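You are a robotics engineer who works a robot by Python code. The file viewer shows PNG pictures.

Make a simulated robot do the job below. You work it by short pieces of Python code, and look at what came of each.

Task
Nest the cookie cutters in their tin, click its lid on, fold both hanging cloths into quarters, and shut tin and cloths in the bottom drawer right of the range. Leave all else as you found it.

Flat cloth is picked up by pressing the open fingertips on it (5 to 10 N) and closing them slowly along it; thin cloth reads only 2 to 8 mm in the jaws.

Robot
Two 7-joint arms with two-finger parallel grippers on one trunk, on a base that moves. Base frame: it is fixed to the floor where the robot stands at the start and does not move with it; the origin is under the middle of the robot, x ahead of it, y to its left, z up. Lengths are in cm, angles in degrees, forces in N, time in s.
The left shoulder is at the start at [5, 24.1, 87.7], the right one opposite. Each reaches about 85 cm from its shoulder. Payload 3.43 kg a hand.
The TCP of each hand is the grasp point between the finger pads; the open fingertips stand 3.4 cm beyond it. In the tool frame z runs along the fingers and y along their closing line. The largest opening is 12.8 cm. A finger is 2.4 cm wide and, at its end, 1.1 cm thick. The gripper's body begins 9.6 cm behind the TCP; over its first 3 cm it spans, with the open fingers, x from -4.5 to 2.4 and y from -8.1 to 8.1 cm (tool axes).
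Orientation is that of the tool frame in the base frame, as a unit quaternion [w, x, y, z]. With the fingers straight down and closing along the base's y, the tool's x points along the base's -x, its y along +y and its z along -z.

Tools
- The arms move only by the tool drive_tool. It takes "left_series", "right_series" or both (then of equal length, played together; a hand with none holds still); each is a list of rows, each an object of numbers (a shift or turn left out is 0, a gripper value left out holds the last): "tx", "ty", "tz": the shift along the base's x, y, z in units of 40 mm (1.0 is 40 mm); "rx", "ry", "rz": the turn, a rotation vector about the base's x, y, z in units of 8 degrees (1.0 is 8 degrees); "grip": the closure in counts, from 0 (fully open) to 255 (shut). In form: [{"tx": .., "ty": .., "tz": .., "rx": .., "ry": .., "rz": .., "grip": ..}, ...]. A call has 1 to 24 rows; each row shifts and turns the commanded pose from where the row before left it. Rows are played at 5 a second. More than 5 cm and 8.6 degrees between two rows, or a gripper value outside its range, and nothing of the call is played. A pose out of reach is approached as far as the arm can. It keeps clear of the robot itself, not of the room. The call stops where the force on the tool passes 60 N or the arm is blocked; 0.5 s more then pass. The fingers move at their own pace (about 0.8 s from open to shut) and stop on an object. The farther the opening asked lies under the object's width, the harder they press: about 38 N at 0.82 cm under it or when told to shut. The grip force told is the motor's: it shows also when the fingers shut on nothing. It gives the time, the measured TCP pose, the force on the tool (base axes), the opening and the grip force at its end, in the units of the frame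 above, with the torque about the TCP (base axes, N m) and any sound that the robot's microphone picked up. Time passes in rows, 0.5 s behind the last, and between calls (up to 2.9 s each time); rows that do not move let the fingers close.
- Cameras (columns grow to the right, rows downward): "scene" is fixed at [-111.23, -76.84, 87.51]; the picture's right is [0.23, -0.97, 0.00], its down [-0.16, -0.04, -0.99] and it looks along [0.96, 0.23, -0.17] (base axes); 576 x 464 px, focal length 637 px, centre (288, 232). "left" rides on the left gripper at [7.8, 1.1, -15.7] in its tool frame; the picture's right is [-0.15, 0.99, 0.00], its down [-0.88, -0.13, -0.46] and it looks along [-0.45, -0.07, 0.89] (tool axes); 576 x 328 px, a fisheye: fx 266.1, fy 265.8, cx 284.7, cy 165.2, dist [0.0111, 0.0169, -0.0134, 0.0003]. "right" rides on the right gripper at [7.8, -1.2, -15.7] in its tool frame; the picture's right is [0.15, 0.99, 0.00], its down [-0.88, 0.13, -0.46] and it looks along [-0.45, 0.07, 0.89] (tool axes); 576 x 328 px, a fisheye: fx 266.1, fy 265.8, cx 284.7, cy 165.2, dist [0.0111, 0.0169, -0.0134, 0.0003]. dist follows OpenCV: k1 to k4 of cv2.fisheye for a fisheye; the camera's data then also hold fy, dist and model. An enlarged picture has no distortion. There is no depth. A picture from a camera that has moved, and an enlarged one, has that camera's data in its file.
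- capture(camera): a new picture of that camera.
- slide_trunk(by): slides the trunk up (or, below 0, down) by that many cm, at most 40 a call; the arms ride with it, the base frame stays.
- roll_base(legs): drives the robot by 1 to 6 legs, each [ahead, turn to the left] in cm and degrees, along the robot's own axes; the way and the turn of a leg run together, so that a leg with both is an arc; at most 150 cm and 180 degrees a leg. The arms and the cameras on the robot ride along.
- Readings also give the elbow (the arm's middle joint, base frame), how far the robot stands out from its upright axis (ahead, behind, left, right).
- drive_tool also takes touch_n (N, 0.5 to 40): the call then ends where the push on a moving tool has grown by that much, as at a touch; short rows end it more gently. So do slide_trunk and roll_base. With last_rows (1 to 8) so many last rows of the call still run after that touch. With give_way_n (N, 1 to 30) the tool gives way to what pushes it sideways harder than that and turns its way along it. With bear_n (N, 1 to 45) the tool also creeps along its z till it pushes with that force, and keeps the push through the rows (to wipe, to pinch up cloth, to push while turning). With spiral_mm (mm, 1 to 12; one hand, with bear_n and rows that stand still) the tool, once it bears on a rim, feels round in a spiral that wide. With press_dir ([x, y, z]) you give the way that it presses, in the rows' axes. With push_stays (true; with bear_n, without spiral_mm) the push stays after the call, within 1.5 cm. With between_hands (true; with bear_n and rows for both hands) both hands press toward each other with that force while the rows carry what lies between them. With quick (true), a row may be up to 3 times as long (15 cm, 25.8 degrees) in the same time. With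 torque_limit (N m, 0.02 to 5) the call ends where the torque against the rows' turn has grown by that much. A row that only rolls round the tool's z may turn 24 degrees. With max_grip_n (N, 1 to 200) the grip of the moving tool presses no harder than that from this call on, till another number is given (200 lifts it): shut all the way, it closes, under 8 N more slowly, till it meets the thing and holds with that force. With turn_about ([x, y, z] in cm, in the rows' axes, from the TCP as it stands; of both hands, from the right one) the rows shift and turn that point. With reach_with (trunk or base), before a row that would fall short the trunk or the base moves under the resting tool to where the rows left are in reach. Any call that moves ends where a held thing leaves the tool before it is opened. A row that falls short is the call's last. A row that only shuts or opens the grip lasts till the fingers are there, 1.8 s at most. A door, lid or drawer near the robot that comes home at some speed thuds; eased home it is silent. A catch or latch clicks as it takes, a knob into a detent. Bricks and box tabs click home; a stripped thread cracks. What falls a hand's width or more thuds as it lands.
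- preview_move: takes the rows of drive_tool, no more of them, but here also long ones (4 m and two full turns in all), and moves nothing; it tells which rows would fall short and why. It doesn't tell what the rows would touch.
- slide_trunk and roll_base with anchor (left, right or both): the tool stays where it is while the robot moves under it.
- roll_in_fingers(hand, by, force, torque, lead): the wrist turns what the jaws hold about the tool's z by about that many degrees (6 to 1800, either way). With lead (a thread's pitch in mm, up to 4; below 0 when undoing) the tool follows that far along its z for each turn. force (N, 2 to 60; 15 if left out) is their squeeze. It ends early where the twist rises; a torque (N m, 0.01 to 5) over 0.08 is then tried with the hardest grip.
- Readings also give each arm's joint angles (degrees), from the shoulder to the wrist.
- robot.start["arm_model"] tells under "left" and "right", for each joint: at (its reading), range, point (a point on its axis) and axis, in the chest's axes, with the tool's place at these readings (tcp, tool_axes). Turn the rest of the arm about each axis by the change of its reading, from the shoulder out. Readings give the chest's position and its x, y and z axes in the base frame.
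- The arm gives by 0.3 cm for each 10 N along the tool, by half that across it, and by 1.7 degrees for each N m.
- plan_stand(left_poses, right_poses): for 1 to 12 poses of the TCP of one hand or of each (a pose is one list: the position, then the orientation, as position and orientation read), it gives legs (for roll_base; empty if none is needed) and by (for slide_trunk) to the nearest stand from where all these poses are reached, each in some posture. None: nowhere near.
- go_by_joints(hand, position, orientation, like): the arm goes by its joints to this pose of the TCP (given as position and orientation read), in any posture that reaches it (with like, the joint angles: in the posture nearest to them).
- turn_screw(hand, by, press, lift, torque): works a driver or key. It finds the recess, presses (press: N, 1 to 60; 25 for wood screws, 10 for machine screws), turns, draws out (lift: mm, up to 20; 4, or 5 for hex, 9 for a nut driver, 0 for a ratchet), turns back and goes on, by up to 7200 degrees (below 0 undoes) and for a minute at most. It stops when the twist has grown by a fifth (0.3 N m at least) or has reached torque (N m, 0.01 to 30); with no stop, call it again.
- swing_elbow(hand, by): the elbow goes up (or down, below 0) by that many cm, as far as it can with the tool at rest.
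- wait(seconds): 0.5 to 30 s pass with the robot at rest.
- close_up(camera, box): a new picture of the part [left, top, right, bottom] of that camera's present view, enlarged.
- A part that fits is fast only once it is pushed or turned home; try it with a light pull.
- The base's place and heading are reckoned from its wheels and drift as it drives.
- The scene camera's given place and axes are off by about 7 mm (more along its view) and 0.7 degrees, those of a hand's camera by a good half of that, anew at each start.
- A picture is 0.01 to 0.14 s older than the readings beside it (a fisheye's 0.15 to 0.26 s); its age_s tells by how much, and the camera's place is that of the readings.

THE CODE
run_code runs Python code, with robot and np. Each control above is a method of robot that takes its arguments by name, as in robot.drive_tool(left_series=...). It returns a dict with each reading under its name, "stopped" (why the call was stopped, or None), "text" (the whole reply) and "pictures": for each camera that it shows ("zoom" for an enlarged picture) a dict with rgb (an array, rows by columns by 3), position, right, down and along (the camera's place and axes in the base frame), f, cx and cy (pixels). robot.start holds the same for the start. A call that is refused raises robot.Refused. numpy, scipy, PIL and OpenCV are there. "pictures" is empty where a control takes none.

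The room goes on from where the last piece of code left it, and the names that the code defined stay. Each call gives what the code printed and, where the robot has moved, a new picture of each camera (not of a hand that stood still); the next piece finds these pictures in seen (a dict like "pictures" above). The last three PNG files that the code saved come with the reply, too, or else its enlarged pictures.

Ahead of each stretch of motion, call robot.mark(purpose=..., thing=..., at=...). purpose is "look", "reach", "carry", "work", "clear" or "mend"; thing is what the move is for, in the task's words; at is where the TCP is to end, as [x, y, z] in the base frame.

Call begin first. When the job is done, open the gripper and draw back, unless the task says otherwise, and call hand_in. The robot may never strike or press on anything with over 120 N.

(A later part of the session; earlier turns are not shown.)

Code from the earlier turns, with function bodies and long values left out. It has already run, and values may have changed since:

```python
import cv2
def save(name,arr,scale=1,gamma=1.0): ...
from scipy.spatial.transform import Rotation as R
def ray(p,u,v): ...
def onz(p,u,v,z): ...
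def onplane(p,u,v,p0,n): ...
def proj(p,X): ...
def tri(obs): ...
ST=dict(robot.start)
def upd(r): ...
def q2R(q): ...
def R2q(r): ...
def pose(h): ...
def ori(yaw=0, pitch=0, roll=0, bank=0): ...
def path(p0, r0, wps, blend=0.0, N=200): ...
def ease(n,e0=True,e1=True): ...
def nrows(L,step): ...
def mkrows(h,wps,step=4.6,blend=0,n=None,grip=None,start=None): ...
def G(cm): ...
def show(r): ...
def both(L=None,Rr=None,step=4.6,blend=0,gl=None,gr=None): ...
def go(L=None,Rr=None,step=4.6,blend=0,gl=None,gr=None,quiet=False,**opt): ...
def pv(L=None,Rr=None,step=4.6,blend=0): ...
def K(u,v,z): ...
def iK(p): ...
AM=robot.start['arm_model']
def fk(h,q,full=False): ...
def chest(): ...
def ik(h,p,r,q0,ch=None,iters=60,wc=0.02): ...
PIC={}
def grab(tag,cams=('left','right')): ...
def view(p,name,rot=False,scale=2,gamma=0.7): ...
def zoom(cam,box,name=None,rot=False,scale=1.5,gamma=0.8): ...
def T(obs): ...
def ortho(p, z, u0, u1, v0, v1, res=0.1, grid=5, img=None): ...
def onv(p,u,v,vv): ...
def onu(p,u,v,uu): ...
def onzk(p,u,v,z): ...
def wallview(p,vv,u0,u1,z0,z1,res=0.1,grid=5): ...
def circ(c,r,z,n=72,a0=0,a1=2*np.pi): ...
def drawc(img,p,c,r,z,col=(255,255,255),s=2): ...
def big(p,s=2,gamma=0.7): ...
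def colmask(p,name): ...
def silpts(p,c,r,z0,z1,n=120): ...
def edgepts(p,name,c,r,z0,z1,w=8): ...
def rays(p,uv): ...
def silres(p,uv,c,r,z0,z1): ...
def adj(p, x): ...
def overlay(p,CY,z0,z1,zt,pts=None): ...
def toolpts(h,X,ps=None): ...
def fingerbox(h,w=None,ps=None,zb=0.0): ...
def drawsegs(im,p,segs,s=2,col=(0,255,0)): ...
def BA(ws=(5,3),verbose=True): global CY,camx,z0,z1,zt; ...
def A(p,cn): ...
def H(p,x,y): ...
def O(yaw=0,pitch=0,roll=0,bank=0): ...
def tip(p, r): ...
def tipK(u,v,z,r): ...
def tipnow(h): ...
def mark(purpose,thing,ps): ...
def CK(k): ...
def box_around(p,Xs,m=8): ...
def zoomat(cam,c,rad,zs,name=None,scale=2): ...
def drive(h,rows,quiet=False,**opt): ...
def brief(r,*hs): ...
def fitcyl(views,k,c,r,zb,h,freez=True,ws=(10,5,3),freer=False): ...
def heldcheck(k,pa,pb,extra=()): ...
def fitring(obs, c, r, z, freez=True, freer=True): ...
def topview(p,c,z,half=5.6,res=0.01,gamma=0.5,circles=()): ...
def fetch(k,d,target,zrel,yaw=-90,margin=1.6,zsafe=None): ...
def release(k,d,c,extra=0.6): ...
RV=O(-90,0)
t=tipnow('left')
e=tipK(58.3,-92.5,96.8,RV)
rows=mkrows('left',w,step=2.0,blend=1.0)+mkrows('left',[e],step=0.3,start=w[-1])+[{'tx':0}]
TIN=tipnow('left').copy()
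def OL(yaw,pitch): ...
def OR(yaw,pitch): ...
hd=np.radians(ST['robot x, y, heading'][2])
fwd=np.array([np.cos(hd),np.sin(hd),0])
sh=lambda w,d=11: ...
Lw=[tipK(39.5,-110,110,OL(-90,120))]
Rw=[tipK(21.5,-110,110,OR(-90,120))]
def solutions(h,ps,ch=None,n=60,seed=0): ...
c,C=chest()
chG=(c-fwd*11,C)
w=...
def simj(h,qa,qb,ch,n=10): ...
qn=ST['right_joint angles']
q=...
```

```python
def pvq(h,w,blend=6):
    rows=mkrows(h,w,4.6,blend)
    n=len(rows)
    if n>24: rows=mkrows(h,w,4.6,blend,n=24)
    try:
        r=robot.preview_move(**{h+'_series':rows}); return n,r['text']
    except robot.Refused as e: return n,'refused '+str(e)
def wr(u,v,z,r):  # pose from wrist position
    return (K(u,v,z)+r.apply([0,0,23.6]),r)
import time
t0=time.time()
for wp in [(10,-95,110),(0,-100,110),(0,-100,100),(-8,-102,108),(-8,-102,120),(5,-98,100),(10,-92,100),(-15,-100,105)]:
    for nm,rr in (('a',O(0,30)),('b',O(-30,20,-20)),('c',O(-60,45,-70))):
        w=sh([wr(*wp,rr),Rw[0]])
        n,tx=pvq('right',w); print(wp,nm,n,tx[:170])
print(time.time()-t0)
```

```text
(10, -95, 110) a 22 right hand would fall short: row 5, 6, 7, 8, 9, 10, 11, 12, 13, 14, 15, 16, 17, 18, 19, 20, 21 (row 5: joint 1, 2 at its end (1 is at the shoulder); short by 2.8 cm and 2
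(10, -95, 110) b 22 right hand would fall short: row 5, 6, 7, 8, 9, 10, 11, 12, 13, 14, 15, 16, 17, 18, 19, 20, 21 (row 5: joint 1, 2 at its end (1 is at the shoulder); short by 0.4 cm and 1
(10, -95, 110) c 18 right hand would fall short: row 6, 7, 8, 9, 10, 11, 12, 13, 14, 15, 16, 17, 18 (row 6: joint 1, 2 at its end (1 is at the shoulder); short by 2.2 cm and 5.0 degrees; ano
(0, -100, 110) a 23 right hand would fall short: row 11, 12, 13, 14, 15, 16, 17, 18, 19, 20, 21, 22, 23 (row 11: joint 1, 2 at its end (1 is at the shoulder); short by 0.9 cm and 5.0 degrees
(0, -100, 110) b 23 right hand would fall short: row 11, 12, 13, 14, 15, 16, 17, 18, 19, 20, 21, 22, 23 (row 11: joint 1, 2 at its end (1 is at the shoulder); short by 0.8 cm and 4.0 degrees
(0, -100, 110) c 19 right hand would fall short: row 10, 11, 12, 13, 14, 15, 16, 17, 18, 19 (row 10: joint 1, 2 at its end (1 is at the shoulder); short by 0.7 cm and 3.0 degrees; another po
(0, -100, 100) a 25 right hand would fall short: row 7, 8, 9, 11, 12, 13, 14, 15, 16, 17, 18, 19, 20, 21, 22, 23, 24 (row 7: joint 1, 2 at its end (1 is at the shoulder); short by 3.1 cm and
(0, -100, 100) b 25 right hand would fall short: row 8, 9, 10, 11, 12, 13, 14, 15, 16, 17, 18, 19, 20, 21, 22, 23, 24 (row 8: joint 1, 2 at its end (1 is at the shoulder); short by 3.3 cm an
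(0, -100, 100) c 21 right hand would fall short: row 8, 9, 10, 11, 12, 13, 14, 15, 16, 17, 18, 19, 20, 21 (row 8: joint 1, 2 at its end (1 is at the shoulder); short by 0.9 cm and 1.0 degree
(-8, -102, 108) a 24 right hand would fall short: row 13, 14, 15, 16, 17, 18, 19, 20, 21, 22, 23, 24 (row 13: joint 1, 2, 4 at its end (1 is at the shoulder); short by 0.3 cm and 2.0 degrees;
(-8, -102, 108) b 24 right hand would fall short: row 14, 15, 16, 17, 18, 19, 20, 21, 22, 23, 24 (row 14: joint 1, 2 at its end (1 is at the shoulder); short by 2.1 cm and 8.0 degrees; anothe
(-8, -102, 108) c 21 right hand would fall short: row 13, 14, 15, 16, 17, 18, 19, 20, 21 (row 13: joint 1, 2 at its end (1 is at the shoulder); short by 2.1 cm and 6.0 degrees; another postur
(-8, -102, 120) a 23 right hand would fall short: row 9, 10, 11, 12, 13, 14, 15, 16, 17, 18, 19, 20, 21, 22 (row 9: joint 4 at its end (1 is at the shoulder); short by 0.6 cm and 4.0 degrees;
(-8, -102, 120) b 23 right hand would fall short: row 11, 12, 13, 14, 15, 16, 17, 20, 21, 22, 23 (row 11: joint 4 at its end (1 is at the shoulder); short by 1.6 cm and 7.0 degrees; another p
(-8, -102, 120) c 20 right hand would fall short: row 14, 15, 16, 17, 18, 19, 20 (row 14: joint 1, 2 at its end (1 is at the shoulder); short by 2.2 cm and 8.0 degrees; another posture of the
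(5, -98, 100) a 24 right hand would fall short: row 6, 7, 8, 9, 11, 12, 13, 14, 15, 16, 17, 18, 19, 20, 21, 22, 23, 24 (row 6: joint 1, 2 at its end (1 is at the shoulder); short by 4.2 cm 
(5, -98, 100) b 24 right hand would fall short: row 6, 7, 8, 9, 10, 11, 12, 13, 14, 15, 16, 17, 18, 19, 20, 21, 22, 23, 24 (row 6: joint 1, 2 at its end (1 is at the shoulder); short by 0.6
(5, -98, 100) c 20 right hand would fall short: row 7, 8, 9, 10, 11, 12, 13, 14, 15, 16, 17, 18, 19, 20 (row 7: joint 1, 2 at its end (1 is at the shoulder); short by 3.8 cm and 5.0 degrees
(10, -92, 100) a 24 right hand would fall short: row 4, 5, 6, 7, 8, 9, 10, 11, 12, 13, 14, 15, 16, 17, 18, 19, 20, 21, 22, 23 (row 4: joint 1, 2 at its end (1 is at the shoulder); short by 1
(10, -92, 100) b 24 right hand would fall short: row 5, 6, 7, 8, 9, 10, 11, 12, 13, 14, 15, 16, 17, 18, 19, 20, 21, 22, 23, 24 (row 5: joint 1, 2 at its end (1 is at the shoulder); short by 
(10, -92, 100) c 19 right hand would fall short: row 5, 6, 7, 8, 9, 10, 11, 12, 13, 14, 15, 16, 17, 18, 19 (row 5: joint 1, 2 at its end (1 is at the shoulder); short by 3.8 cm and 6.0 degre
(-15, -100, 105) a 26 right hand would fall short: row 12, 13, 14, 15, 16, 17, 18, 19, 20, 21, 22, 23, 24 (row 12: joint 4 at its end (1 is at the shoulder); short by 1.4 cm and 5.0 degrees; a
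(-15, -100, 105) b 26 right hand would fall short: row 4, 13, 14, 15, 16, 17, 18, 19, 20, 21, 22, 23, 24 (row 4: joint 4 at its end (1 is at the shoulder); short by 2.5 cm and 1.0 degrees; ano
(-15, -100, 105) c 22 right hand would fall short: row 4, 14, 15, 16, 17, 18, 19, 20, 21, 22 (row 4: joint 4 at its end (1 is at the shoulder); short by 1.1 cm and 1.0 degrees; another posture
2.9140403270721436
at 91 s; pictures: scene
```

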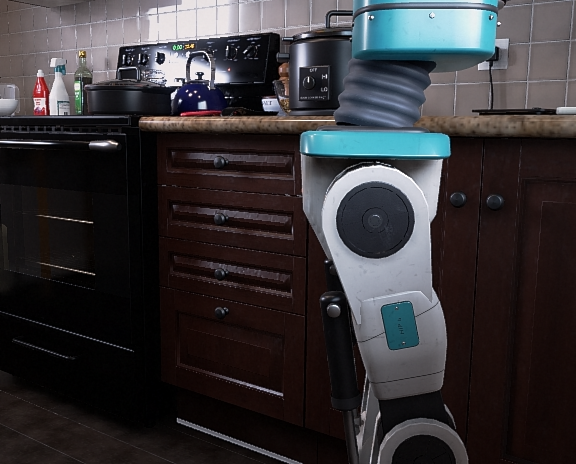

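```python
def jpath(h,qa,qb,ch,n=12):
    c,C=ch; out=[]
    for t in np.linspace(0,1,n+1):
        q=np.array(qa)*(1-t)+np.array(qb)*t; tc,Rm,pts,axs=fk(h,q,True)
        ex=[tc+Rm@np.array(x) for x in([0,7.5,3.4],[0,-7.5,3.4],[10,0,-15],[0,8.1,-10],[0,-8.1,-10])]
        out.append((iK(C@tc+c),np.array([iK(C@x+c) for x in ex+[pts[5],pts[3]]]),np.array(ex+[pts[5]])))
    return out
rs=np.random.RandomState(1); best=[]
for i in range(4000):
    q=np.array([rs.uniform(-20,70),rs.uniform(15,80),rs.uniform(-80,30),rs.uniform(90,138),rs.uniform(-30,100),rs.uniform(-105,-20),rs.uniform(-30,90)])
    tc,Rm,pts,axs=fk('right',q,True); P_=iK(chG[1]@tc+chG[0]); W_=iK(chG[1]@pts[5]+chG[0])
    if not(8<P_[0]<30 and -104<P_[1]<-85 and P_[2]>85 and 5<W_[0]<25 and pts[5][0]>24): continue
    o=jpath('right',qn,q,chG,8); Tp=np.array([x[0] for x in o]); a,b=Tp[0],Tp[-1]; d=b-a
    s=np.clip((Tp-a)@d/(d@d),0,1); dev=np.linalg.norm(Tp-a-s[:,None]*d,axis=1).max()
    vmin=min(x[1][:,1].min() for x in o); umax=max(x[1][:,0].max() for x in o); sink=min(a[2],b[2])-Tp[:,2].min()
    rr=R.from_matrix(chG[1]@Rm); ang=np.degrees((rr*Rw[0][1].inv()).magnitude())
    best.append((dev,vmin,umax,sink,ang,q,P_,W_))
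best.sort(key=lambda x:x[0]+0.08*x[4])
for b in best[:12]: print(np.round(b[:5],1),b[5].round(0),b[6].round(0),b[7].round(0))
```

```text
[  20.  -117.1   24.8    0.   114.5] [ 60.  49. -69. 137.  63. -99.  51.] [  9. -97.  96.] [  6. -93. 119.]
[  26.5 -124.8   29.5    4.6   79.7] [ -8.  15. -28. 128. -15. -32. -24.] [  24. -103.  100.] [  6. -89. 102.]
[  24.1 -122.2   24.8    0.   113.6] [ 51.  52. -70. 122.  57. -83. -24.] [  10. -102.   87.] [  6. -99. 111.]
[  28.4 -123.8   35.     0.    91.3] [ 43.  34. -43. 136.   8. -42.  -8.] [  29. -100.  126.] [  7. -93. 121.]
[  25.2 -113.2   32.6   10.1  138.2] [ -2.  16. -27. 129.  80. -42.  60.] [ 29. -86. 108.] [  6. -91. 106.]
[  30.  -125.1   24.8    0.9   80.4] [ 23.  42. -69. 127. -12. -69.   3.] [  18. -101.   87.] [  5. -87. 101.]
[  24.2 -116.7   34.2    4.3  156.9] [ 33.  38. -43. 127.  91. -43. -19.] [ 28. -87. 110.] [  7. -97. 114.]
[  26.6 -121.1   33.5    0.   136.5] [ 16.  23. -32. 135.  19. -23.  14.] [ 29. -97. 121.] [  7. -92. 113.]
[  25.4 -119.    31.5    0.   151.7] [ 68.  47. -62. 127.  67. -68.  86.] [  24. -101.  107.] [  8. -98. 124.]
[  26.8 -119.1   24.8    0.   135.3] [ 49.  41. -60. 118.  68. -98.  66.] [ 12. -98.  90.] [  10. -100.  114.]
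[  26.1 -118.2   30.1    0.   148.1] [ 68.  52. -78. 133.  55. -53.  81.] [ 23. -97. 101.] [  6. -95. 117.]
[  25.6 -116.2   24.8    0.   155.7] [ 44.  48. -57. 118.  84. -94.  89.] [  9. -94.  90.] [   7. -102.  112.]
at 91 s; pictures: none, as the robot has not moved
```

```python
from scipy.optimize import minimize
def evalq(q):
    tc,Rm,pts,axs=fk('right',q,True); P_=iK(chG[1]@tc+chG[0]); W_=iK(chG[1]@pts[5]+chG[0])
    o=jpath('right',qn,q,chG,8); Tp=np.array([x[0] for x in o]); a,b=Tp[0],Tp[-1]; d=b-a
    s=np.clip((Tp-a)@d/(d@d),0,1); dev=np.linalg.norm(Tp-a-s[:,None]*d,axis=1).max()
    vmin=min(x[1][:,1].min() for x in o); sink=min(a[2],b[2])-Tp[:,2].min(); xmin=min(x[2][:,0].min() for x in o)
    rr=R.from_matrix(chG[1]@Rm); ang=np.degrees((rr*Rw[0][1].inv()).magnitude())
    return dev,vmin,sink,ang,xmin,P_,W_,rr
def cost(q):
    dev,vmin,sink,ang,xmin,P_,W_,rr=evalq(q); p=lambda x:max(x,0)
    return 3*p(dev-16.5)+0.05*ang+2*p(-112-vmin)+p(sink-3)+p(-93-P_[1])+0.3*p(12-P_[0])+p(92-P_[2])+2*p(19-xmin)+p(q[3]-136)+p(q[1]-65)+p(-105-q[5])+p(W_[2]-122)*0.3
res=[minimize(cost,b[5],method='Powell',options=dict(maxfev=500,xtol=0.5,ftol=1e-3)) for b in best[:5]]
for s in res: print(round(s.fun,1),s.x.round(0),[np.round(x,1) for x in evalq(s.x)[:7]])
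```

```text
11.5 [  76.   55.  -66.  136.  100. -105.  142.] [np.float64(16.5), np.float64(-112.0), np.float64(0.3), np.float64(152.0), np.float64(21.7), array([  3.3, -93. , 102.9]), array([  4.2, -95.3, 126.4])]
6.4 [-38.  53.  -4. 138.  -7.  21. -81.] [np.float64(12.3), np.float64(-110.0), np.float64(0.4), np.float64(78.9), np.float64(19.0), array([ 12. , -93. , 107.1]), array([-11. , -90.3, 102.7])]
24.7 [ 61.  63. -69. 145.  60. -85. 173.] [np.float64(16.5), np.float64(-112.1), np.float64(0.0), np.float64(179.8), np.float64(23.8), array([  7.3, -97.9,  97.1]), array([  0.5, -92.5, 119. ])]
5.9 [  36.   11.  -46.  140.   91.   46. -230.] [np.float64(15.0), np.float64(-111.5), np.float64(0.0), np.float64(40.4), np.float64(23.1), array([ 13.2, -92.8, 144. ]), array([ 10.5, -84.8, 122. ])]
2.3 [ -3. -10. -26. 132. 175. -33.  40.] [np.float64(15.2), np.float64(-104.9), np.float64(0.8), np.float64(46.5), np.float64(21.7), array([ 13.2, -93. , 134.1]), array([ 10.6, -87.4, 111.3])]
at 91 s; pictures: none, as the robot has not moved
```

```python
def cost2(q):
    p=lambda x:max(x,0)
    return cost(q)+p(q[5]+22)+0.5*p(q[4]-40)+0.3*p(abs(q[6])-90)
starts=[[-38,53,-4,136,-7,-25,-40],[-20,45,-20,135,10,-40,-20],[-30,60,-10,135,30,-60,0],[-45,60,10,135,20,-40,20]]
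res=[minimize(cost2,s,method='Powell',options=dict(maxfev=600,xtol=0.5,ftol=1e-3)) for s in starts]
for s in res: print(round(s.fun,1),s.x.round(0),[np.round(x,1).tolist() for x in evalq(s.x)[:7]])
```

```text
7.4 [-30.  53. -16. 139.  40. -22. -90.] [15.1, -112.0, 0.0, 93.8, 19.0, [12.5, -93.0, 92.1], [-8.5, -88.7, 102.0]]
9.4 [-26.  50. -18. 139.  40. -29. -90.] [16.5, -112.8, 0.0, 95.3, 19.9, [13.6, -92.9, 92.0], [-7.1, -89.0, 102.7]]
11.3 [-31.  60. -13. 142.  40. -22. -37.] [12.9, -111.7, 0.0, 107.8, 19.0, [11.2, -93.0, 93.4], [-9.5, -89.3, 104.0]]
15.0 [-44.  65.   2. 141.  40. -22. -83.] [9.9, -110.2, 0.0, 93.6, 19.0, [6.4, -96.8, 91.7], [-12.5, -91.1, 104.7]]
at 91 s; pictures: none, as the robot has not moved
```

```python
qR=res[0].x.copy()
t=tipnow('left')
w=[tipK(t[0],t[1],102,RV),tipK(52,-101,108,O(-90,40,35)),tipK(47,-108,110,O(-90,80,70))]
print(pvq('left',w,4))
mark('reach','green cloth',tipK(39.5,-119,113,OL(-90,120)))
rows=mkrows('left',w,4.4,4); rr=[{'tx':0} for _ in rows]; rr[0]['grip']=G(5.0)
r=upd(robot.drive_tool(left_series=rows,right_series=rr)); brief(r)
r=upd(robot.roll_base(legs=[[-11,0]])); brief(r); print(iK(ST['chest position']),ST['robot x, y, heading'])
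```

```text
(17, 'every row is in reach')
t 95.3 stopped: None {}
  left tip [  46.94 -107.98  109.98] F [-0.6, -1.2, -0.8] T [-0.14, 0.04, -0.02] open 4.93 gf 0.0 elb [ 65. -57. 113.] j [50, 64, -66, 138, -1, -43, 3]
  right tip [ 30.31 -99.93 107.41] F [2.1, -0.6, 0.5] T [0.08, 0.3, 0.06] open 4.97 gf 0.1 elb [ -14. -111.  136.] j [-53, 137, 66, 138, 84, -39, 42]
t 101.5 stopped: stopped in leg 1: the robot was blocked (left forearm on something outside, left, 1.10 m up); the commanded pose is now the measured one {}
  left tip [  42.78 -100.67  110.07] F [0.4, -1.6, 0.1] T [-0.21, -0.15, -0.16] open 4.93 gf 0.1 elb [ 61. -50. 113.] j [50, 64, -66, 138, -1, -43, 3]
  right tip [ 26.18 -92.64 107.42] F [1.6, -1.1, -0.8] T [0.09, 0.14, 0.14] open 4.97 gf 0.1 elb [ -18. -104.  136.] j [-53, 137, 66, 138, 84, -39, 42]
   {'the left forearm leant on something, up to 14 N': '', 'stops so far': 1, 'stopped in leg 1': 'the robot was blocked (left forearm on something outside, left, 1.10 m up); the commanded pose is now the measured one'}
[  7.73 -60.5  122.68] [-13.76, -59.74, -80.4]
at 101 s; pictures: scene, right, left
```

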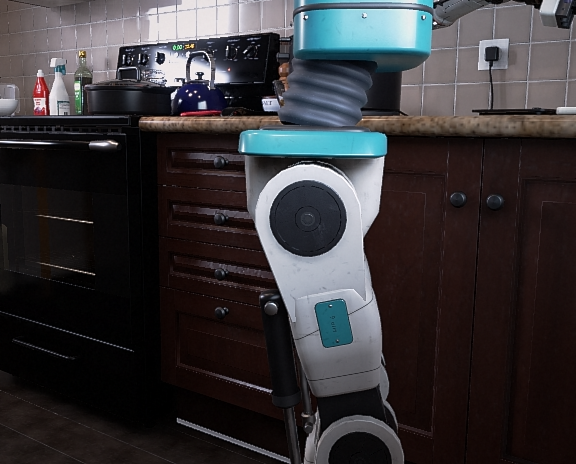

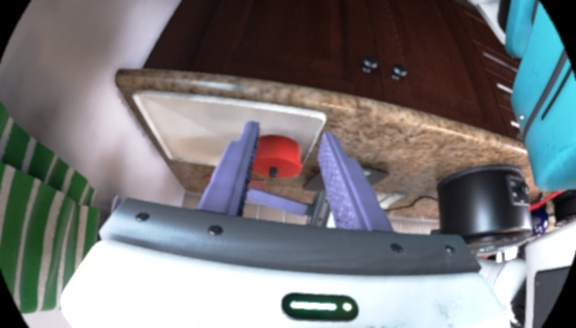

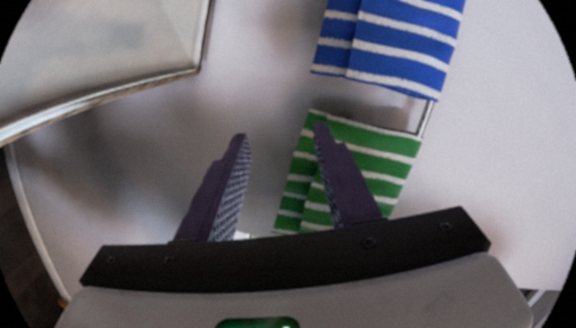

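```python
a=zoom('right',[430,150,576,290],'a.png',True,2,0.6)
s=zoom('scene',[250,0,450,130],'b.png',False,2,0.6)
old=cv2.resize(PIC['2S']['rgb'][0:130,250:450],None,fx=5,fy=5,interpolation=cv2.INTER_CUBIC); new=cv2.resize(robot.capture(camera='scene')['pictures']['scene']['rgb'][0:130,250:450],None,fx=5,fy=5,interpolation=cv2.INTER_CUBIC)
save('c.png',np.vstack([old,new]),1,0.6)
```

```text
at 101 s; pictures: a.png, b.png, c.png
```

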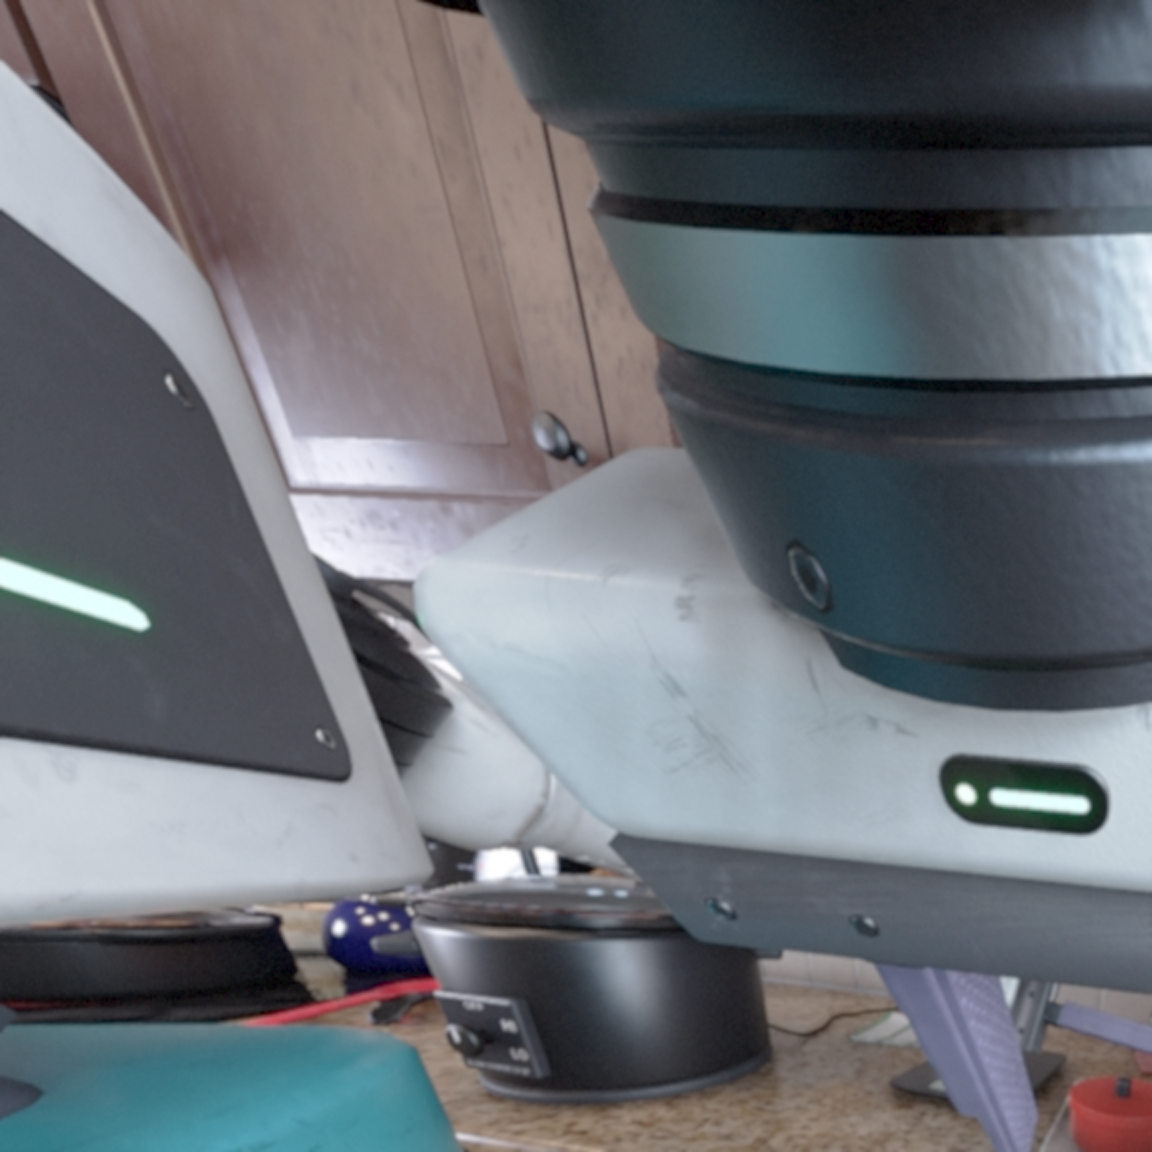

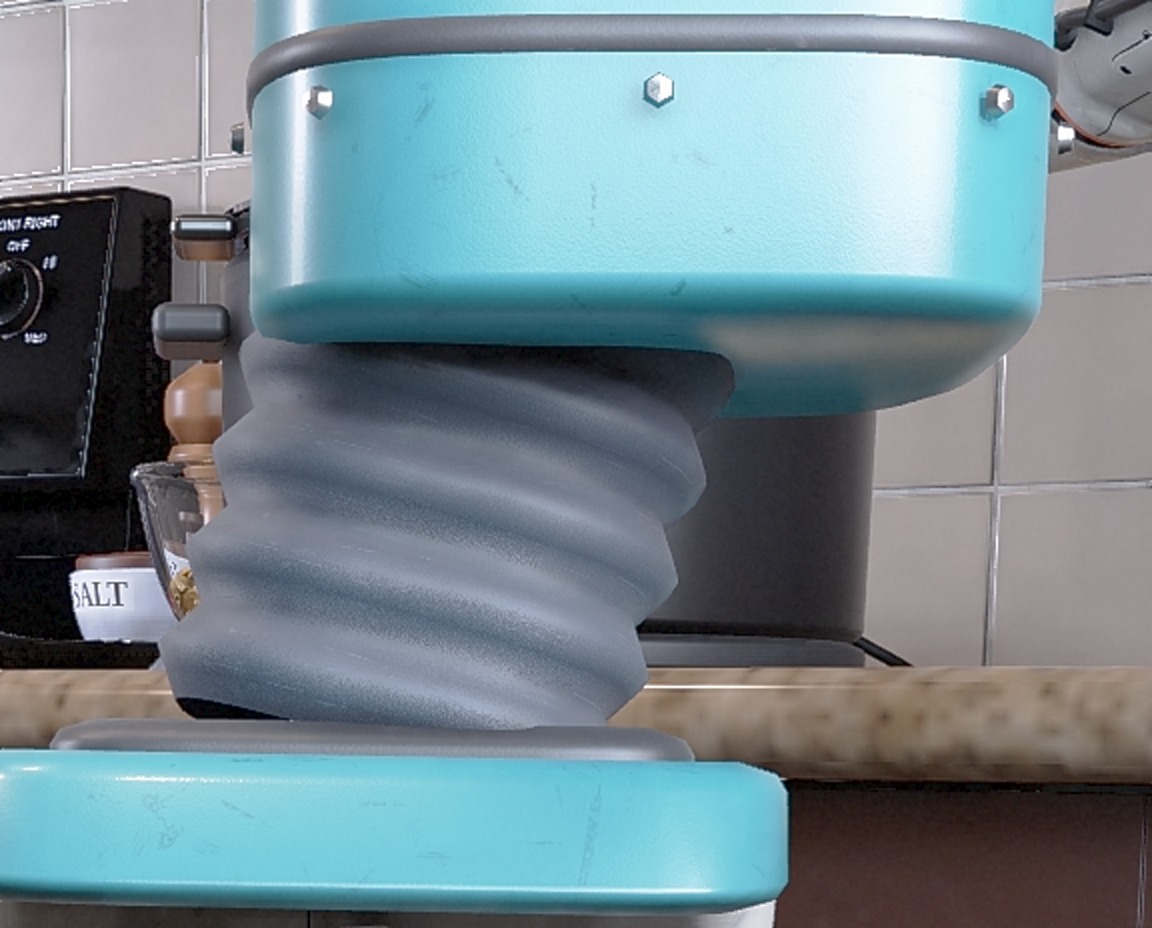

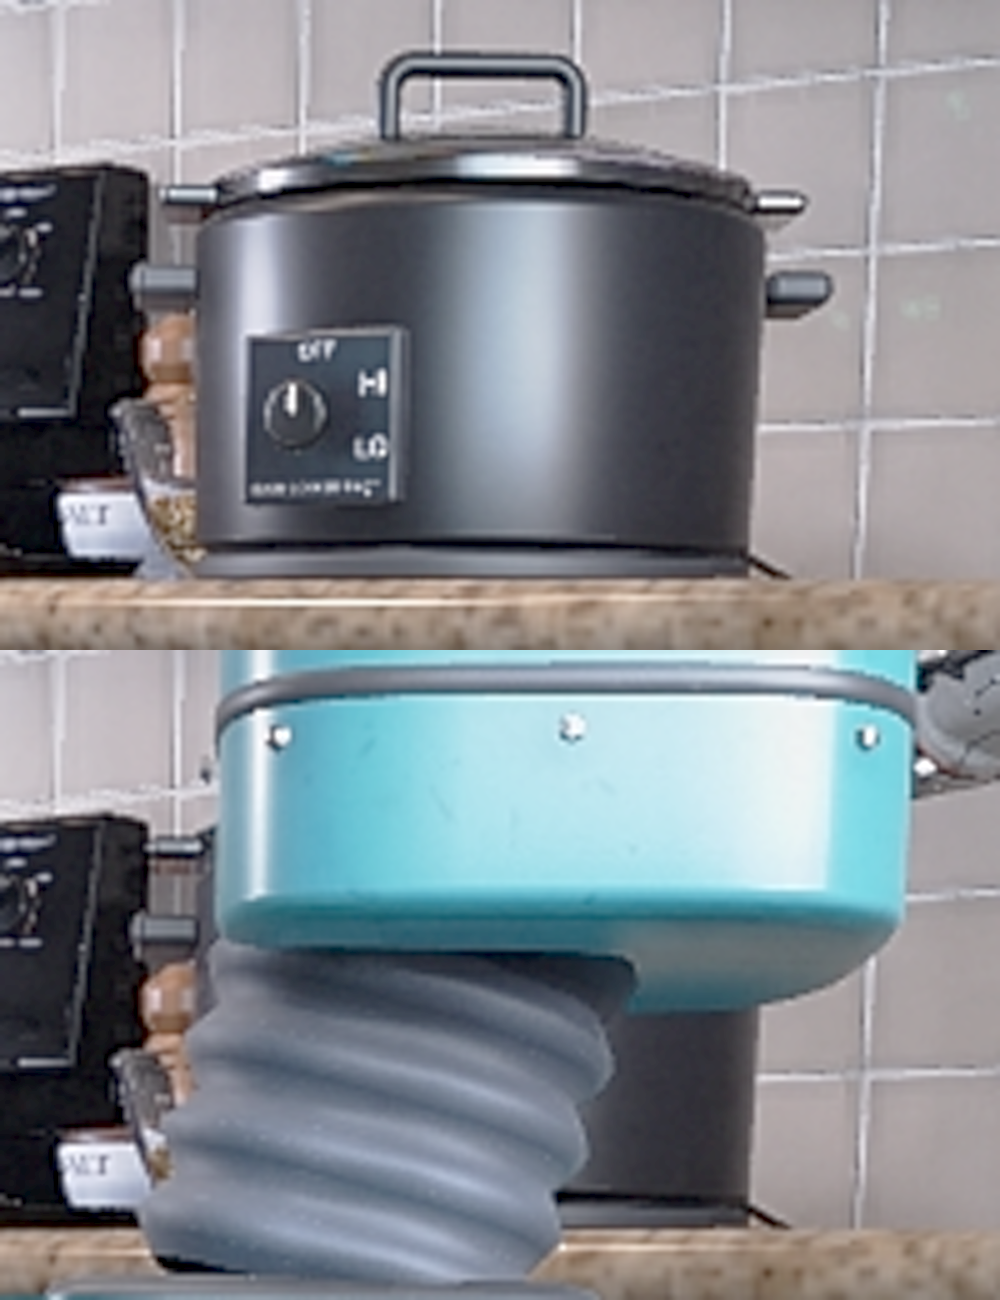

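```python
def rows2poses(p,r,rows):
    out=[]
    for w in rows:
        p=p+4*np.array([w.get('tx',0),w.get('ty',0),w.get('tz',0)]); r=R.from_rotvec(np.radians(8*np.array([w.get('rx',0),w.get('ry',0),w.get('rz',0)])))*r; out.append((p,r))
    return out
def emu(h,q,poses,ch=None,wc=0.02):
    out=[]
    for p,r in poses:
        q,e1,e2,pts=ik(h,p,r,q,ch,iters=6,wc=wc); out.append((q,e1,e2,pts))
    return out
chA=(c+0,C) if False else (np.array([-12.73,-67.59,122.7]),chest()[1])
q0=[75,56,-68,106,84,-101,18]; st=tipK(58.31,-92.49,96.88,RV)
ps=rows2poses(*st,mkrows('left',w,4.4,4,start=st))
for wc in(0,0.005,0.02,0.05):
    o=emu('left',q0,ps,chA,wc); print(wc,o[-1][0].round(0),iK(o[-1][3][3]).round(0))
ch0=(np.array([0,0,122.75]),np.eye(3))
st=(np.array([40.99,51.99,122.95]),q2R([0.369,-0.24,0.893,0.098])); ps=rows2poses(*st,mkrows('left',[((47.5,20,122),ori(-20,25))],start=st,n=22))
for wc in(0,0.005,0.02,0.05):
    o=emu('left',[67.6,98.5,-34.2,120.8,74.4,-89.4,50.2],ps,ch0,wc); print(wc,o[-1][0].round(0),o[-1][3][3].round(0))
print('true [98,48,-60,108,90,-104,40] elbow [27,46,127]')
```

```text
0 [ 49.  64. -65. 138.  -1. -42.   2.] [ 65. -57. 113.]
0.005 [ 54.  64. -70. 138.  -3. -42.   5.] [ 65. -57. 114.]
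0.02 [ 61.  65. -78. 138.  -5. -42.  11.] [ 65. -58. 116.]
0.05 [ 65.  65. -82. 138.  -6. -42.  13.] [ 66. -58. 117.]
0 [  87.   42.  -45.  108.   83. -114.   39.] [ 29.  44. 123.]
0.005 [  98.   48.  -59.  108.   90. -104.   40.] [ 27.  46. 127.]
0.02 [113.  51. -79. 108.  98. -93.  39.] [ 24.  47. 131.]
0.05 [122.  52. -90. 108. 101. -88.  38.] [ 23.  47. 134.]
true [98,48,-60,108,90,-104,40] elbow [27,46,127]
at 101 s; pictures: none, as the robot has not moved
```

```python
p=A(PIC['2z5'],'R'); f=lambda x,y:(575-x/1.5,575-y/1.5)
print(onu(p,*f(0,523),108.7),onu(p,*f(310,592),108.7))
zc=onu(p,*f(310,592),108.7)[2]; print(onzk(p,*f(0,432),zc),onzk(p,*f(350,522),zc))
def dbox(P,lo,hi):
    d=np.maximum(np.maximum(np.array(lo)-P,P-np.array(hi)),0); return np.linalg.norm(d,axis=1)
def dcyl(P,c,r,z0_,z1_):
    a=np.maximum(np.linalg.norm(P[:,:2]-np.array(c),axis=1)-r,0); b=np.maximum(np.maximum(z0_-P[:,2],P[:,2]-z1_),0); return np.hypot(a,b)
ENV=dict(counter=lambda P:dbox(P,(41.3,-124,86.5),(110,20,91.2)),cabinet=lambda P:dbox(P,(45.5,-124,0),(110,20,87)),
 cooker=lambda P:np.minimum.reduce([dcyl(P,(62.5,-32),14.5,91,112.5),dbox(P,(57,-50.5,103),(68,-13.5,111)),dbox(P,(61,-38.5,110),(65,-25.5,117.5)),dbox(P,(46,-36,93),(50,-26,102))]),
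 wall=lambda P:P[:,1]+123.6,rail=lambda P:dbox(P,(15,-124,126.5),(75,-116.5,128)),sill=lambda P:dbox(P,(-150,-124,94),(15,-117.5,99)),
 upper=lambda P:dbox(P,(72,-124,134),(110,20,220)),tin=lambda P:np.minimum(dcyl(P,TIN[:2],5.6,91,96.6),dcyl(P,TIN[:2],0.9,91,98.4)),
 scale=lambda P:dbox(P,(61,-83,91),(84,-64,93.2)),range=lambda P:dbox(P,(34,19,0),(110,100,92)))
ODO=np.zeros(3)  # odometry frame minus map frame (kitchen axes)
def bodypts(q,h,ch,w=5.0):
    c,C=ch; tc,Rm,pts,axs=fk(h,q,True); out={}
    W=lambda X:(np.atleast_2d(X)@C.T+c)
    out['upper arm']=(W(np.linspace(pts[1],pts[3],6)),5.5); out['elbow']=(W(pts[3]),6.8); out['forearm']=(W(np.linspace(pts[3],pts[5],8)[2:]),4.6)
    out['wrist']=(W(np.linspace(pts[5],tc-14*Rm[:,2],4)),3.8)
    g=np.array([[x,y,z] for x in(-4.5,2.4) for y in(-8.1,-4,0,4,8.1) for z in(-9.6,-14)]); out['body']=(W(tc+g@Rm.T),0)
    out['camera']=(W(tc+Rm@np.array([7.8,0,-16.5])),2.8)
    g=np.array([[x,s*(w/2+(1.1 if z>0 else 1.7)),z] for x in(-1.2,1.2) for s in(-1,1) for z in(3.4,0,-5,-9.6)]); out['fingers']=(W(tc+g@Rm.T),0)
    return out
def clear(h,qs,ch=None,w=5.0,lim=3.0,verbose=True):
    ch=ch or chest(); best={}
    for i,q in enumerate(qs):
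        for part,(X,rad) in bodypts(q,h,ch,w).items():
            Pk=iK(X.T).T-ODO
            for nm,f in ENV.items():
                d=f(Pk).min()-rad
                if d<best.get((part,nm),(1e9,))[0]: best[(part,nm)]=(round(float(d),1),i)
    bad={k:v for k,v in best.items() if v[0]<lim}
    if verbose: print('  ',h,'close:',bad)
    return bad
def plan(h,rows,q0=None,start=None,ch=None,w=5.0,lim=3.0,trace=False):
    ps=rows2poses(*(start or pose(h)),rows); o=emu(h,ST[h+'_joint angles'] if q0 is None else q0,ps,ch,0.003)
    print(h,len(rows),'rows; max err',round(max(x[1] for x in o),1),round(max(x[2] for x in o),1),'end q',o[-1][0].round(0),'elbow',iK(o[-1][3][3]).round(0))
    if trace:
        for x in o: print('     ',x[0].round(0),iK(x[3][3]).round(0),iK(x[3][5]).round(0))
    clear(h,[x[0] for x in o],ch,w,lim); return o[-1][0],ps[-1]
clear('left',[ST['left_joint angles']])
Lw=[tipK(41,-111,111,O(-90,88,80)),tipK(39.5,-111,109.5,OL(-90,120))]
plan('left',mkrows('left',Lw,4.4,3),trace=True)
ch=chest(); clear('right',[np.array(qn)*(1-t)+qR*t for t in np.linspace(0,1,12)],lim=12)
tc,Rm=fk('right',qR); psR=(ch[1]@tc+ch[0],R.from_matrix(ch[1]@Rm)); print(iK(psR[0]))
Rw=[tipK(21.5,-111,109.5,OR(-90,120))]
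plan('right',mkrows('right',Rw,start=psR),qR,psR,trace=True)
```

```text
[108.7  -17.8  141.59] [108.7  -34.23 141.57]
[ 76.87 -31.81 141.57] [ 74.32 -44.37 141.57]
   left close: {('upper arm', 'cooker'): (-3.1, 0), ('elbow', 'cooker'): (-4.4, 0), ('forearm', 'cooker'): (2.6, 0)}
left 9 rows; max err 0.0 0.0 end q [  28.   26.  -56.   94. -112.  -36.   54.] elbow [ 49. -59.  98.]
      [ 51.  60. -67. 135.  -3. -43.   1.] [ 60. -52. 112.] [ 42. -76. 114.]
      [ 52.  53. -68. 129.  -7. -43.  -1.] [ 60. -55. 111.] [ 42. -79. 113.]
      [ 52.  46. -68. 122. -13. -40.  -3.] [ 59. -58. 109.] [ 41. -83. 112.]
      [ 47.  42. -66. 117. -25. -37.  -0.] [ 57. -59. 107.] [ 41. -84. 109.]
      [ 38.  38. -61. 113. -44. -32.   7.] [ 55. -58. 103.] [ 40. -84. 106.]
      [ 30.  32. -54. 108. -66. -27.  18.] [ 52. -58. 100.] [ 40. -85. 103.]
      [ 24.  27. -50. 102. -95. -25.  38.] [ 49. -58.  97.] [ 40. -86.  99.]
      [  27.   27.  -54.   96. -108.  -32.   50.] [ 49. -59.  98.] [ 40. -87.  97.]
      [  28.   26.  -56.   94. -112.  -36.   54.] [ 49. -59.  98.] [ 39. -88.  96.]
   left close: {('upper arm', 'counter'): (0.8, 6), ('upper arm', 'cooker'): (-3.6, 0), ('elbow', 'counter'): (-0.5, 6), ('elbow', 'cooker'): (-4.9, 0), ('forearm', 'counter'): (0.5, 8), ('wrist', 'counter'): (1.3, 8), ('body', 'counter'): (2.6, 8)}
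   right close: {('body', 'wall'): (10.7, 5), ('body', 'rail'): (10.5, 3), ('body', 'sill'): (10.7, 7), ('camera', 'sill'): (8.8, 7), ('fingers', 'wall'): (11.8, 5), ('fingers', 'sill'): (5.9, 5)}
[ 13.92 -95.22  92.09]
right 14 rows; max err 2.0 9.2 end q [ -10.  -22.  -22.   98.   29.   50. -160.] elbow [ -2. -68.  94.]
      [-31.  48. -15. 139.  35. -23. -90.] [-35. -80. 104.] [ -7. -90. 102.]
      [-34.  40. -13. 141.  27. -24. -90.] [-33. -76. 102.] [ -6. -89. 102.]
      [-35.  30. -13. 141.  19. -24. -92.] [-31. -72.  99.] [ -5. -87. 102.]
      [-37.  20. -14. 141.  11. -22. -95.] [-27. -68.  98.] [ -3. -86. 101.]
      [-37.  11. -15. 139.   3. -18. -97.] [-24. -65.  97.] [ -1. -85. 101.]
      [ -38.    2.  -17.  137.   -3.  -13. -100.] [-20. -62.  97.] [  1. -84. 100.]
      [ -38.   -7.  -17.  133.   -9.   -6. -103.] [-15. -60.  97.] [  3. -83.  99.]
      [ -37.  -16.  -17.  129.  -13.    2. -106.] [-11. -58.  98.] [  6. -83.  99.]
      [ -36.  -22.  -17.  125.  -15.   10. -110.] [ -8. -58.  99.] [  8. -83.  98.]
      [ -33.  -22.  -16.  119.  -10.   18. -120.] [ -7. -59.  98.] [ 10. -84.  96.]
      [ -28.  -22.  -16.  113.    2.   27. -134.] [ -6. -61.  97.] [ 12. -85.  94.]
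      [ -21.  -22.  -18.  106.   15.   36. -148.] [ -4. -64.  95.] [ 15. -86.  94.]
      [ -14.  -22.  -20.  101.   24.   45. -156.] [ -3. -66.  95.] [ 19. -87.  95.]
      [ -10.  -22.  -22.   98.   29.   50. -160.] [ -2. -68.  94.] [ 21. -88.  95.]
   right close: {}
at 101 s; pictures: none, as the robot has not moved
```

```python
PRE_R=tipK(21.5,-111.5,110.9,OR(-90,120)); PRE_L=tipK(39.5,-111.5,110.9,OL(-90,120))
for wp in [wr(10,-92,106,O(-50,40,-90)),wr(8,-92,108,O(-30,30,-90)),wr(12,-92,104,O(-60,60,-90)),wr(14,-92,108,O(-70,45,-80))]:
    rows=mkrows('right',[wp,PRE_R],4.6,6,start=psR); plan('right',rows,qR,psR)
for cand in ([60,49,-69,137,63,-99,51],[23,42,-69,127,-12,-69,3],[-20,45,-25,137,20,-50,-20]):
    print(cand,[np.round(x,1).tolist() for x in evalq(np.array(cand,float))[:7]])
    tc,Rm=fk('right',cand); ps=(ch[1]@tc+ch[0],R.from_matrix(ch[1]@Rm))
    plan('right',mkrows('right',[PRE_R],4.6,6,start=ps),cand,ps)
```

```text
right 19 rows; max err 0.0 0.0 end q [   7.    1.  -45.  100. -112.  -71.   -6.] elbow [ -7. -81.  92.]
   right close: {}
right 20 rows; max err 0.0 0.0 end q [  11.    4.  -50.  100. -107.  -76.   -8.] elbow [ -8. -83.  92.]
   right close: {}
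right 16 rows; max err 0.0 0.0 end q [  -1.   -8.  -35.  100. -124.  -60.    1.] elbow [ -5. -75.  92.]
   right close: {}
right 20 rows; max err 0.0 0.0 end q [   8.    2.  -46.  100. -111.  -72.   -6.] elbow [ -7. -81.  92.]
   right close: {}
[60, 49, -69, 137, 63, -99, 51] [20.4, -116.9, 0.0, 115.2, 23.1, [9.2, -96.7, 95.2], [6.2, -92.7, 118.2]]
right 17 rows; max err 7.9 30.0 end q [ 103.  -22. -146.   99.   56. -114.   81.] elbow [ 14. -95. 127.]
   right close: {}
[23, 42, -69, 127, -12, -69, 3] [30.3, -125.1, 1.0, 80.8, 24.8, [18.7, -101.0, 86.7], [5.8, -87.3, 100.9]]
right 12 rows; max err 0.0 0.0 end q [  33.   16.  -76.  100.  -86. -102.  -10.] elbow [ -8. -95.  98.]
   right close: {}
[-20, 45, -25, 137, 20, -50, -20] [21.0, -117.7, 0.0, 105.4, 20.4, [11.0, -94.3, 85.0], [-4.5, -88.1, 101.6]]
right 15 rows; max err 0.0 0.0 end q [   9.    2.  -47.  100. -109.  -74.   -7.] elbow [ -7. -82.  92.]
   right close: {}
at 101 s; pictures: none, as the robot has not moved
```

```python
mark('reach','green cloth',tipK(39.5,-119,112.4,OL(-90,120)))
rows=mkrows('left',[tipK(40.5,-111,112,O(-90,85,85))],4.0,grip=G(3.4)); plan('left',rows)
r=drive('left',rows)
mark('reach','green cloth',tipK(21.5,-119,112.4,OR(-90,120)))
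try:
    r=upd(robot.go_by_joints(hand='right',position=[float(x) for x in psR[0]],orientation=R2q(psR[1]),like=[float(x) for x in qR])); brief(r)
except robot.Refused as e: print('refused',e)
```

```text
left 3 rows; max err 0.0 0.0 end q [ 59.  44. -71. 121.  -5. -43. -12.] elbow [ 59. -61. 111.]
   left close: {('upper arm', 'cooker'): (-2.0, 0), ('elbow', 'cooker'): (-3.3, 0)}
t 102.5 stopped: None {}
  left tip [  40.45 -111.04  112.03] F [0.4, -0.7, -1.4] T [-0.31, 0.2, -0.14] open 3.42 gf 0.0 elb [ 59. -61. 111.] j [59, 44, -71, 120, -5, -43, -12]
   {'stops so far': 1}
refused it found no way there; nothing moved
at 102 s; pictures: scene, left
```

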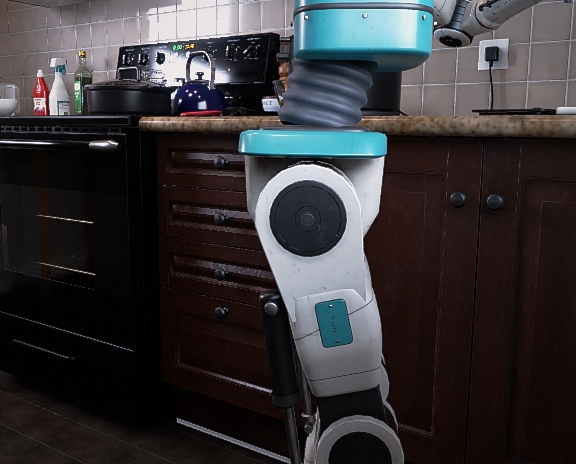

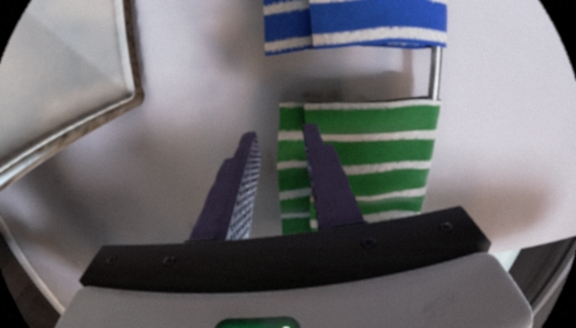

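```python
chG=chest(); qn=ST['right_joint angles']
def cost3(q):
    dev,vmin,sink,ang,xmin,P_,W_,rr=evalq(q); p=lambda x:max(x,0)
    return 3*p(dev-17)+0.03*ang+2*p(-115-vmin)+2*p(sink-2)+p(-97-P_[1])+0.2*p(10-P_[0])+0.5*p(90-P_[2])+2*p(23-xmin)+2*p(q[3]-133)+p(q[1]-75)+p(-105-q[5])+p(W_[2]-122)*0.3+p(q[5]+25)+0.3*p(q[4]-70)+0.3*p(abs(q[6])-90)
starts=[[-30,53,-16,133,40,-25,-60],[-20,45,-20,130,50,-40,-20],[-30,70,-10,130,60,-50,20],[0,70,-20,130,60,-70,40],[-40,75,10,130,60,-40,40],[30,60,-45,132,65,-80,50]]
res=[minimize(cost3,s,method='Powell',options=dict(maxfev=600,xtol=0.5,ftol=1e-3)) for s in starts]
for s in res:
    print(round(s.fun,1),s.x.round(0),[np.round(x,1).tolist() for x in evalq(s.x)[:7]])
    tc,Rm=fk('right',s.x); ps=(chG[1]@tc+chG[0],R.from_matrix(chG[1]@Rm)); print('    ',pvq('right',[ps]))
```

```text
3.2 [-22.  61. -16. 133.  70. -25. -90.] [14.5, -115.0, 0.0, 105.6, 23.0, [12.8, -97.0, 90.9], [-7.8, -96.0, 102.4]]
     (10, 'right hand would fall short: row 3, 4, 5, 6, 7, 8, 9 (row 3: joint 4 at its end (1 is at the shoulder); short by 1.6 cm and 4.0 degrees; another posture of the arm reaches the last pose; with reach_with the robot looks for a place from which the rows are in reach)')
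6.4 [-15.  63. -20. 133.  70. -32. -12.] [15.5, -116.2, 0.0, 136.0, 23.0, [12.8, -97.0, 90.8], [-6.7, -97.3, 103.9]]
     (7, 'every row is in reach')
9.4 [-14.  40. -14. 133.  71. -33.  16.] [17.0, -116.5, 1.2, 166.3, 23.0, [19.9, -98.1, 98.6], [-3.0, -96.3, 104.0]]
     (10, 'right hand would fall short: row 8, 9, 10 (row 8: joint 1, 7 at its end (1 is at the shoulder); short by 1.5 cm and 7.0 degrees; another posture of the arm reaches the last pose; with reach_with the robot looks for a place from which the rows are in reach)')
7.2 [ -3.  62. -19. 133.  71. -56.  86.] [17.0, -115.0, 0.0, 176.8, 23.0, [10.5, -98.7, 90.7], [-4.9, -100.3, 108.5]]
     (16, 'every row is in reach')
15.1 [-35.  75.   9. 133.  70. -30.  68.] [7.9, -113.6, 0.0, 166.5, 23.0, [6.5, -106.4, 94.3], [-11.1, -101.4, 109.1]]
     (14, 'every row is in reach')
13.1 [ 46.  66. -46. 133.  94. -79.  90.] [17.0, -115.5, 0.0, 164.3, 24.1, [9.7, -97.0, 99.6], [0.1, -102.6, 120.4]]
     (14, 'every row is in reach')
at 102 s; pictures: scene
```

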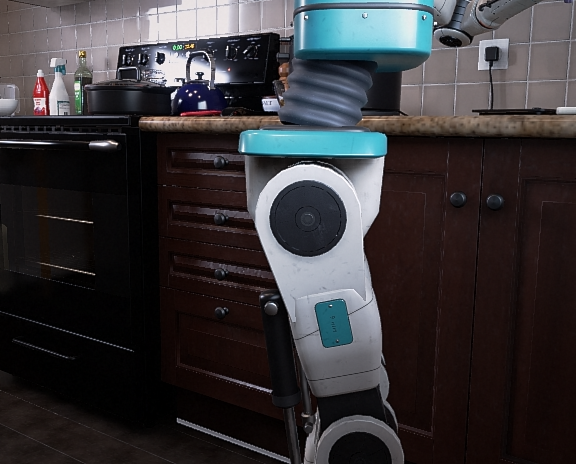

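```python
def fkpose(h,q,ch=None):
    ch=ch or chest(); tc,Rm=fk(h,q); return (ch[1]@tc+ch[0],R.from_matrix(ch[1]@Rm))
def poses2rows(h,ps,start=None):
    pp,rr=start or pose(h); rows=[]
    for p,r in ps:
        d=(p-pp)/4; w=np.degrees((r*rr.inv()).as_rotvec())/8
        rows.append({a:round(float(b),4) for a,b in zip(('tx','ty','tz','rx','ry','rz'),(*d,*w))}); pp,rr=p,r
    return rows
WP=wr(10,-93,106,O(-50,40,-90))
for s in res+[None]:
    q=s.x if s is not None else qR
    ps=[fkpose('right',np.array(qn)*(1-t)+q*t) for t in np.linspace(0,1,11)[1:]]
    f,cum=path(*ps[-1],[WP,PRE_R],5); ps+=[f(x) for x in np.linspace(0,cum[-1],15)[1:]]
    r=robot.preview_move(right_series=poses2rows('right',ps)); print(q.round(0),r['text'][:200])
    o=emu('right',qn,ps,None,0.003); print('   emu',o[9][0].round(0),o[-1][0].round(0),round(max(x[1] for x in o),1))
```

```text
[-22.  61. -16. 133.  70. -25. -90.] right hand would fall short: row 9, 10, 11, 12, 13, 14, 15, 16, 17, 18, 19, 20, 21, 22, 23, 24 (row 9: joint 1 at its end (1 is at the shoulder); short by 1.5 cm and 3.0 degrees; another posture of th
   emu [-65. 100.  34. 139. -58. -13.  52.] [ -65.  146.   42.  118.    7. -114.   60.] 24.0
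[-15.  63. -20. 133.  70. -32. -12.] right hand would fall short: row 14, 15, 16, 17, 18, 19, 20, 21, 22, 23, 24 (row 14: joint 1, 2 at its end (1 is at the shoulder); short by 0.5 cm and 3.0 degrees; another posture of the arm reaches t
   emu [-65.  98.  41. 140.   3.  -9.  68.] [ -65.  146.   42.  118.    7. -114.   61.] 24.0
[-14.  40. -14. 133.  71. -33.  16.] right hand would fall short: row 8, 9, 10, 11, 12, 16, 17, 18, 19, 20, 21, 22, 23, 24 (row 8: joint 1 at its end (1 is at the shoulder); short by 0.5 cm and 1.0 degrees; another posture of the arm rea
   emu [-65. 121.  30. 137. -67. -39. 171.] [ -65.  146.   42.  118.    7. -114.   61.] 24.0
[ -3.  62. -19. 133.  71. -56.  86.] right hand would fall short: row 16, 17, 18, 19, 20, 21, 22, 23, 24 (row 16: joint 1, 2 at its end (1 is at the shoulder); short by 1.2 cm and 15.0 degrees; another posture of the arm reaches the last
   emu [-65. 112.  28. 133.  64. -15. 114.] [ -65.  146.   42.  118.    7. -114.   61.] 24.0
[-35.  75.   9. 133.  70. -30.  68.] right hand would fall short: row 17, 18, 19, 20, 21, 22, 23, 24 (row 17: joint 1, 2 at its end (1 is at the shoulder); short by 1.3 cm and 11.0 degrees; another posture of the arm reaches the last pos
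   emu [-57.  86.  26. 133.  64. -18.  81.] [ -65.  146.   42.  118.    7. -114.   61.] 24.0
[ 46.  66. -46. 133.  94. -79.  90.] right hand would fall short: row 16, 17, 18, 19, 20, 21, 22, 23, 24 (row 16: joint 1, 2 at its end (1 is at the shoulder); short by 1.8 cm and 14.0 degrees; another posture of the arm reaches the last
   emu [-51. 116.  41. 133. 112. -46.  82.] [ -65.  146.   42.  118.    7. -114.   61.] 24.0
[-30.  53. -16. 139.  40. -22. -90.] every row is in reach
   emu [-65. 126.  14. 142. -60. -52.  42.] [ -65.  146.   42.  118.    7. -114.   60.] 24.0
at 102 s; pictures: scene
```

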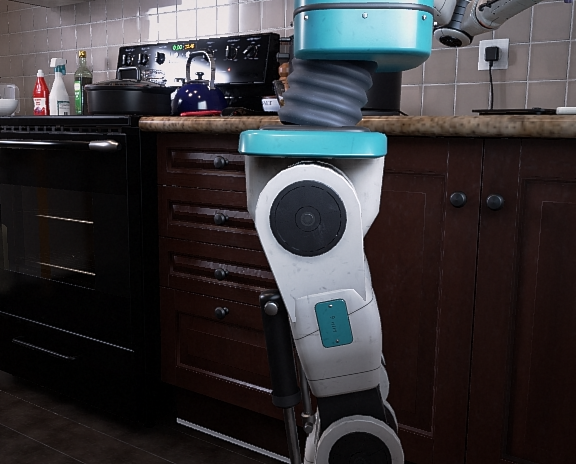

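```python
wps=[fkpose('right',np.array(qn)*(1-t)+qR*t) for t in np.linspace(0,1,11)[1:]]
rows1=mkrows('right',wps,step=4.9,blend=0,grip=G(3.4)); print(len(rows1))
end=rows2poses(*pose('right'),rows1)[-1]
f,cum=path(*end,[WP,PRE_R],5); rest=poses2rows('right',[f(x) for x in np.linspace(0,cum[-1],24-len(rows1)+1)[1:]],start=end) if len(rows1)<22 else []
print(robot.preview_move(right_series=rows1+rest)['text'])
for p,r in rows2poses(*pose('right'),rows1): print(iK(p+r.apply([0,0,3.4])).round(0),iK(p-r.apply([0,0,23.6])).round(0))
```

```text
12
every row is in reach
[ 25. -95. 107.] [  8. -94. 128.]
[ 24. -98. 106.] [  6. -96. 127.]
[  21. -102.  105.] [  3. -98. 125.]
[  18. -105.  104.] [  -0. -100.  123.]
[  14. -108.  101.] [  -4. -101.  120.]
[  12. -108.   98.] [  -7. -101.  116.]
[  10. -107.   95.] [  -9. -100.  112.]
[  11. -105.   93.] [-10. -98. 109.]
[  12. -102.   91.] [-10. -96. 106.]
[ 14. -99.  90.] [ -9. -94. 104.]
[ 16. -97.  91.] [ -8. -92. 103.]
[ 17. -96.  91.] [ -7. -91. 102.]
at 102 s; pictures: scene
```

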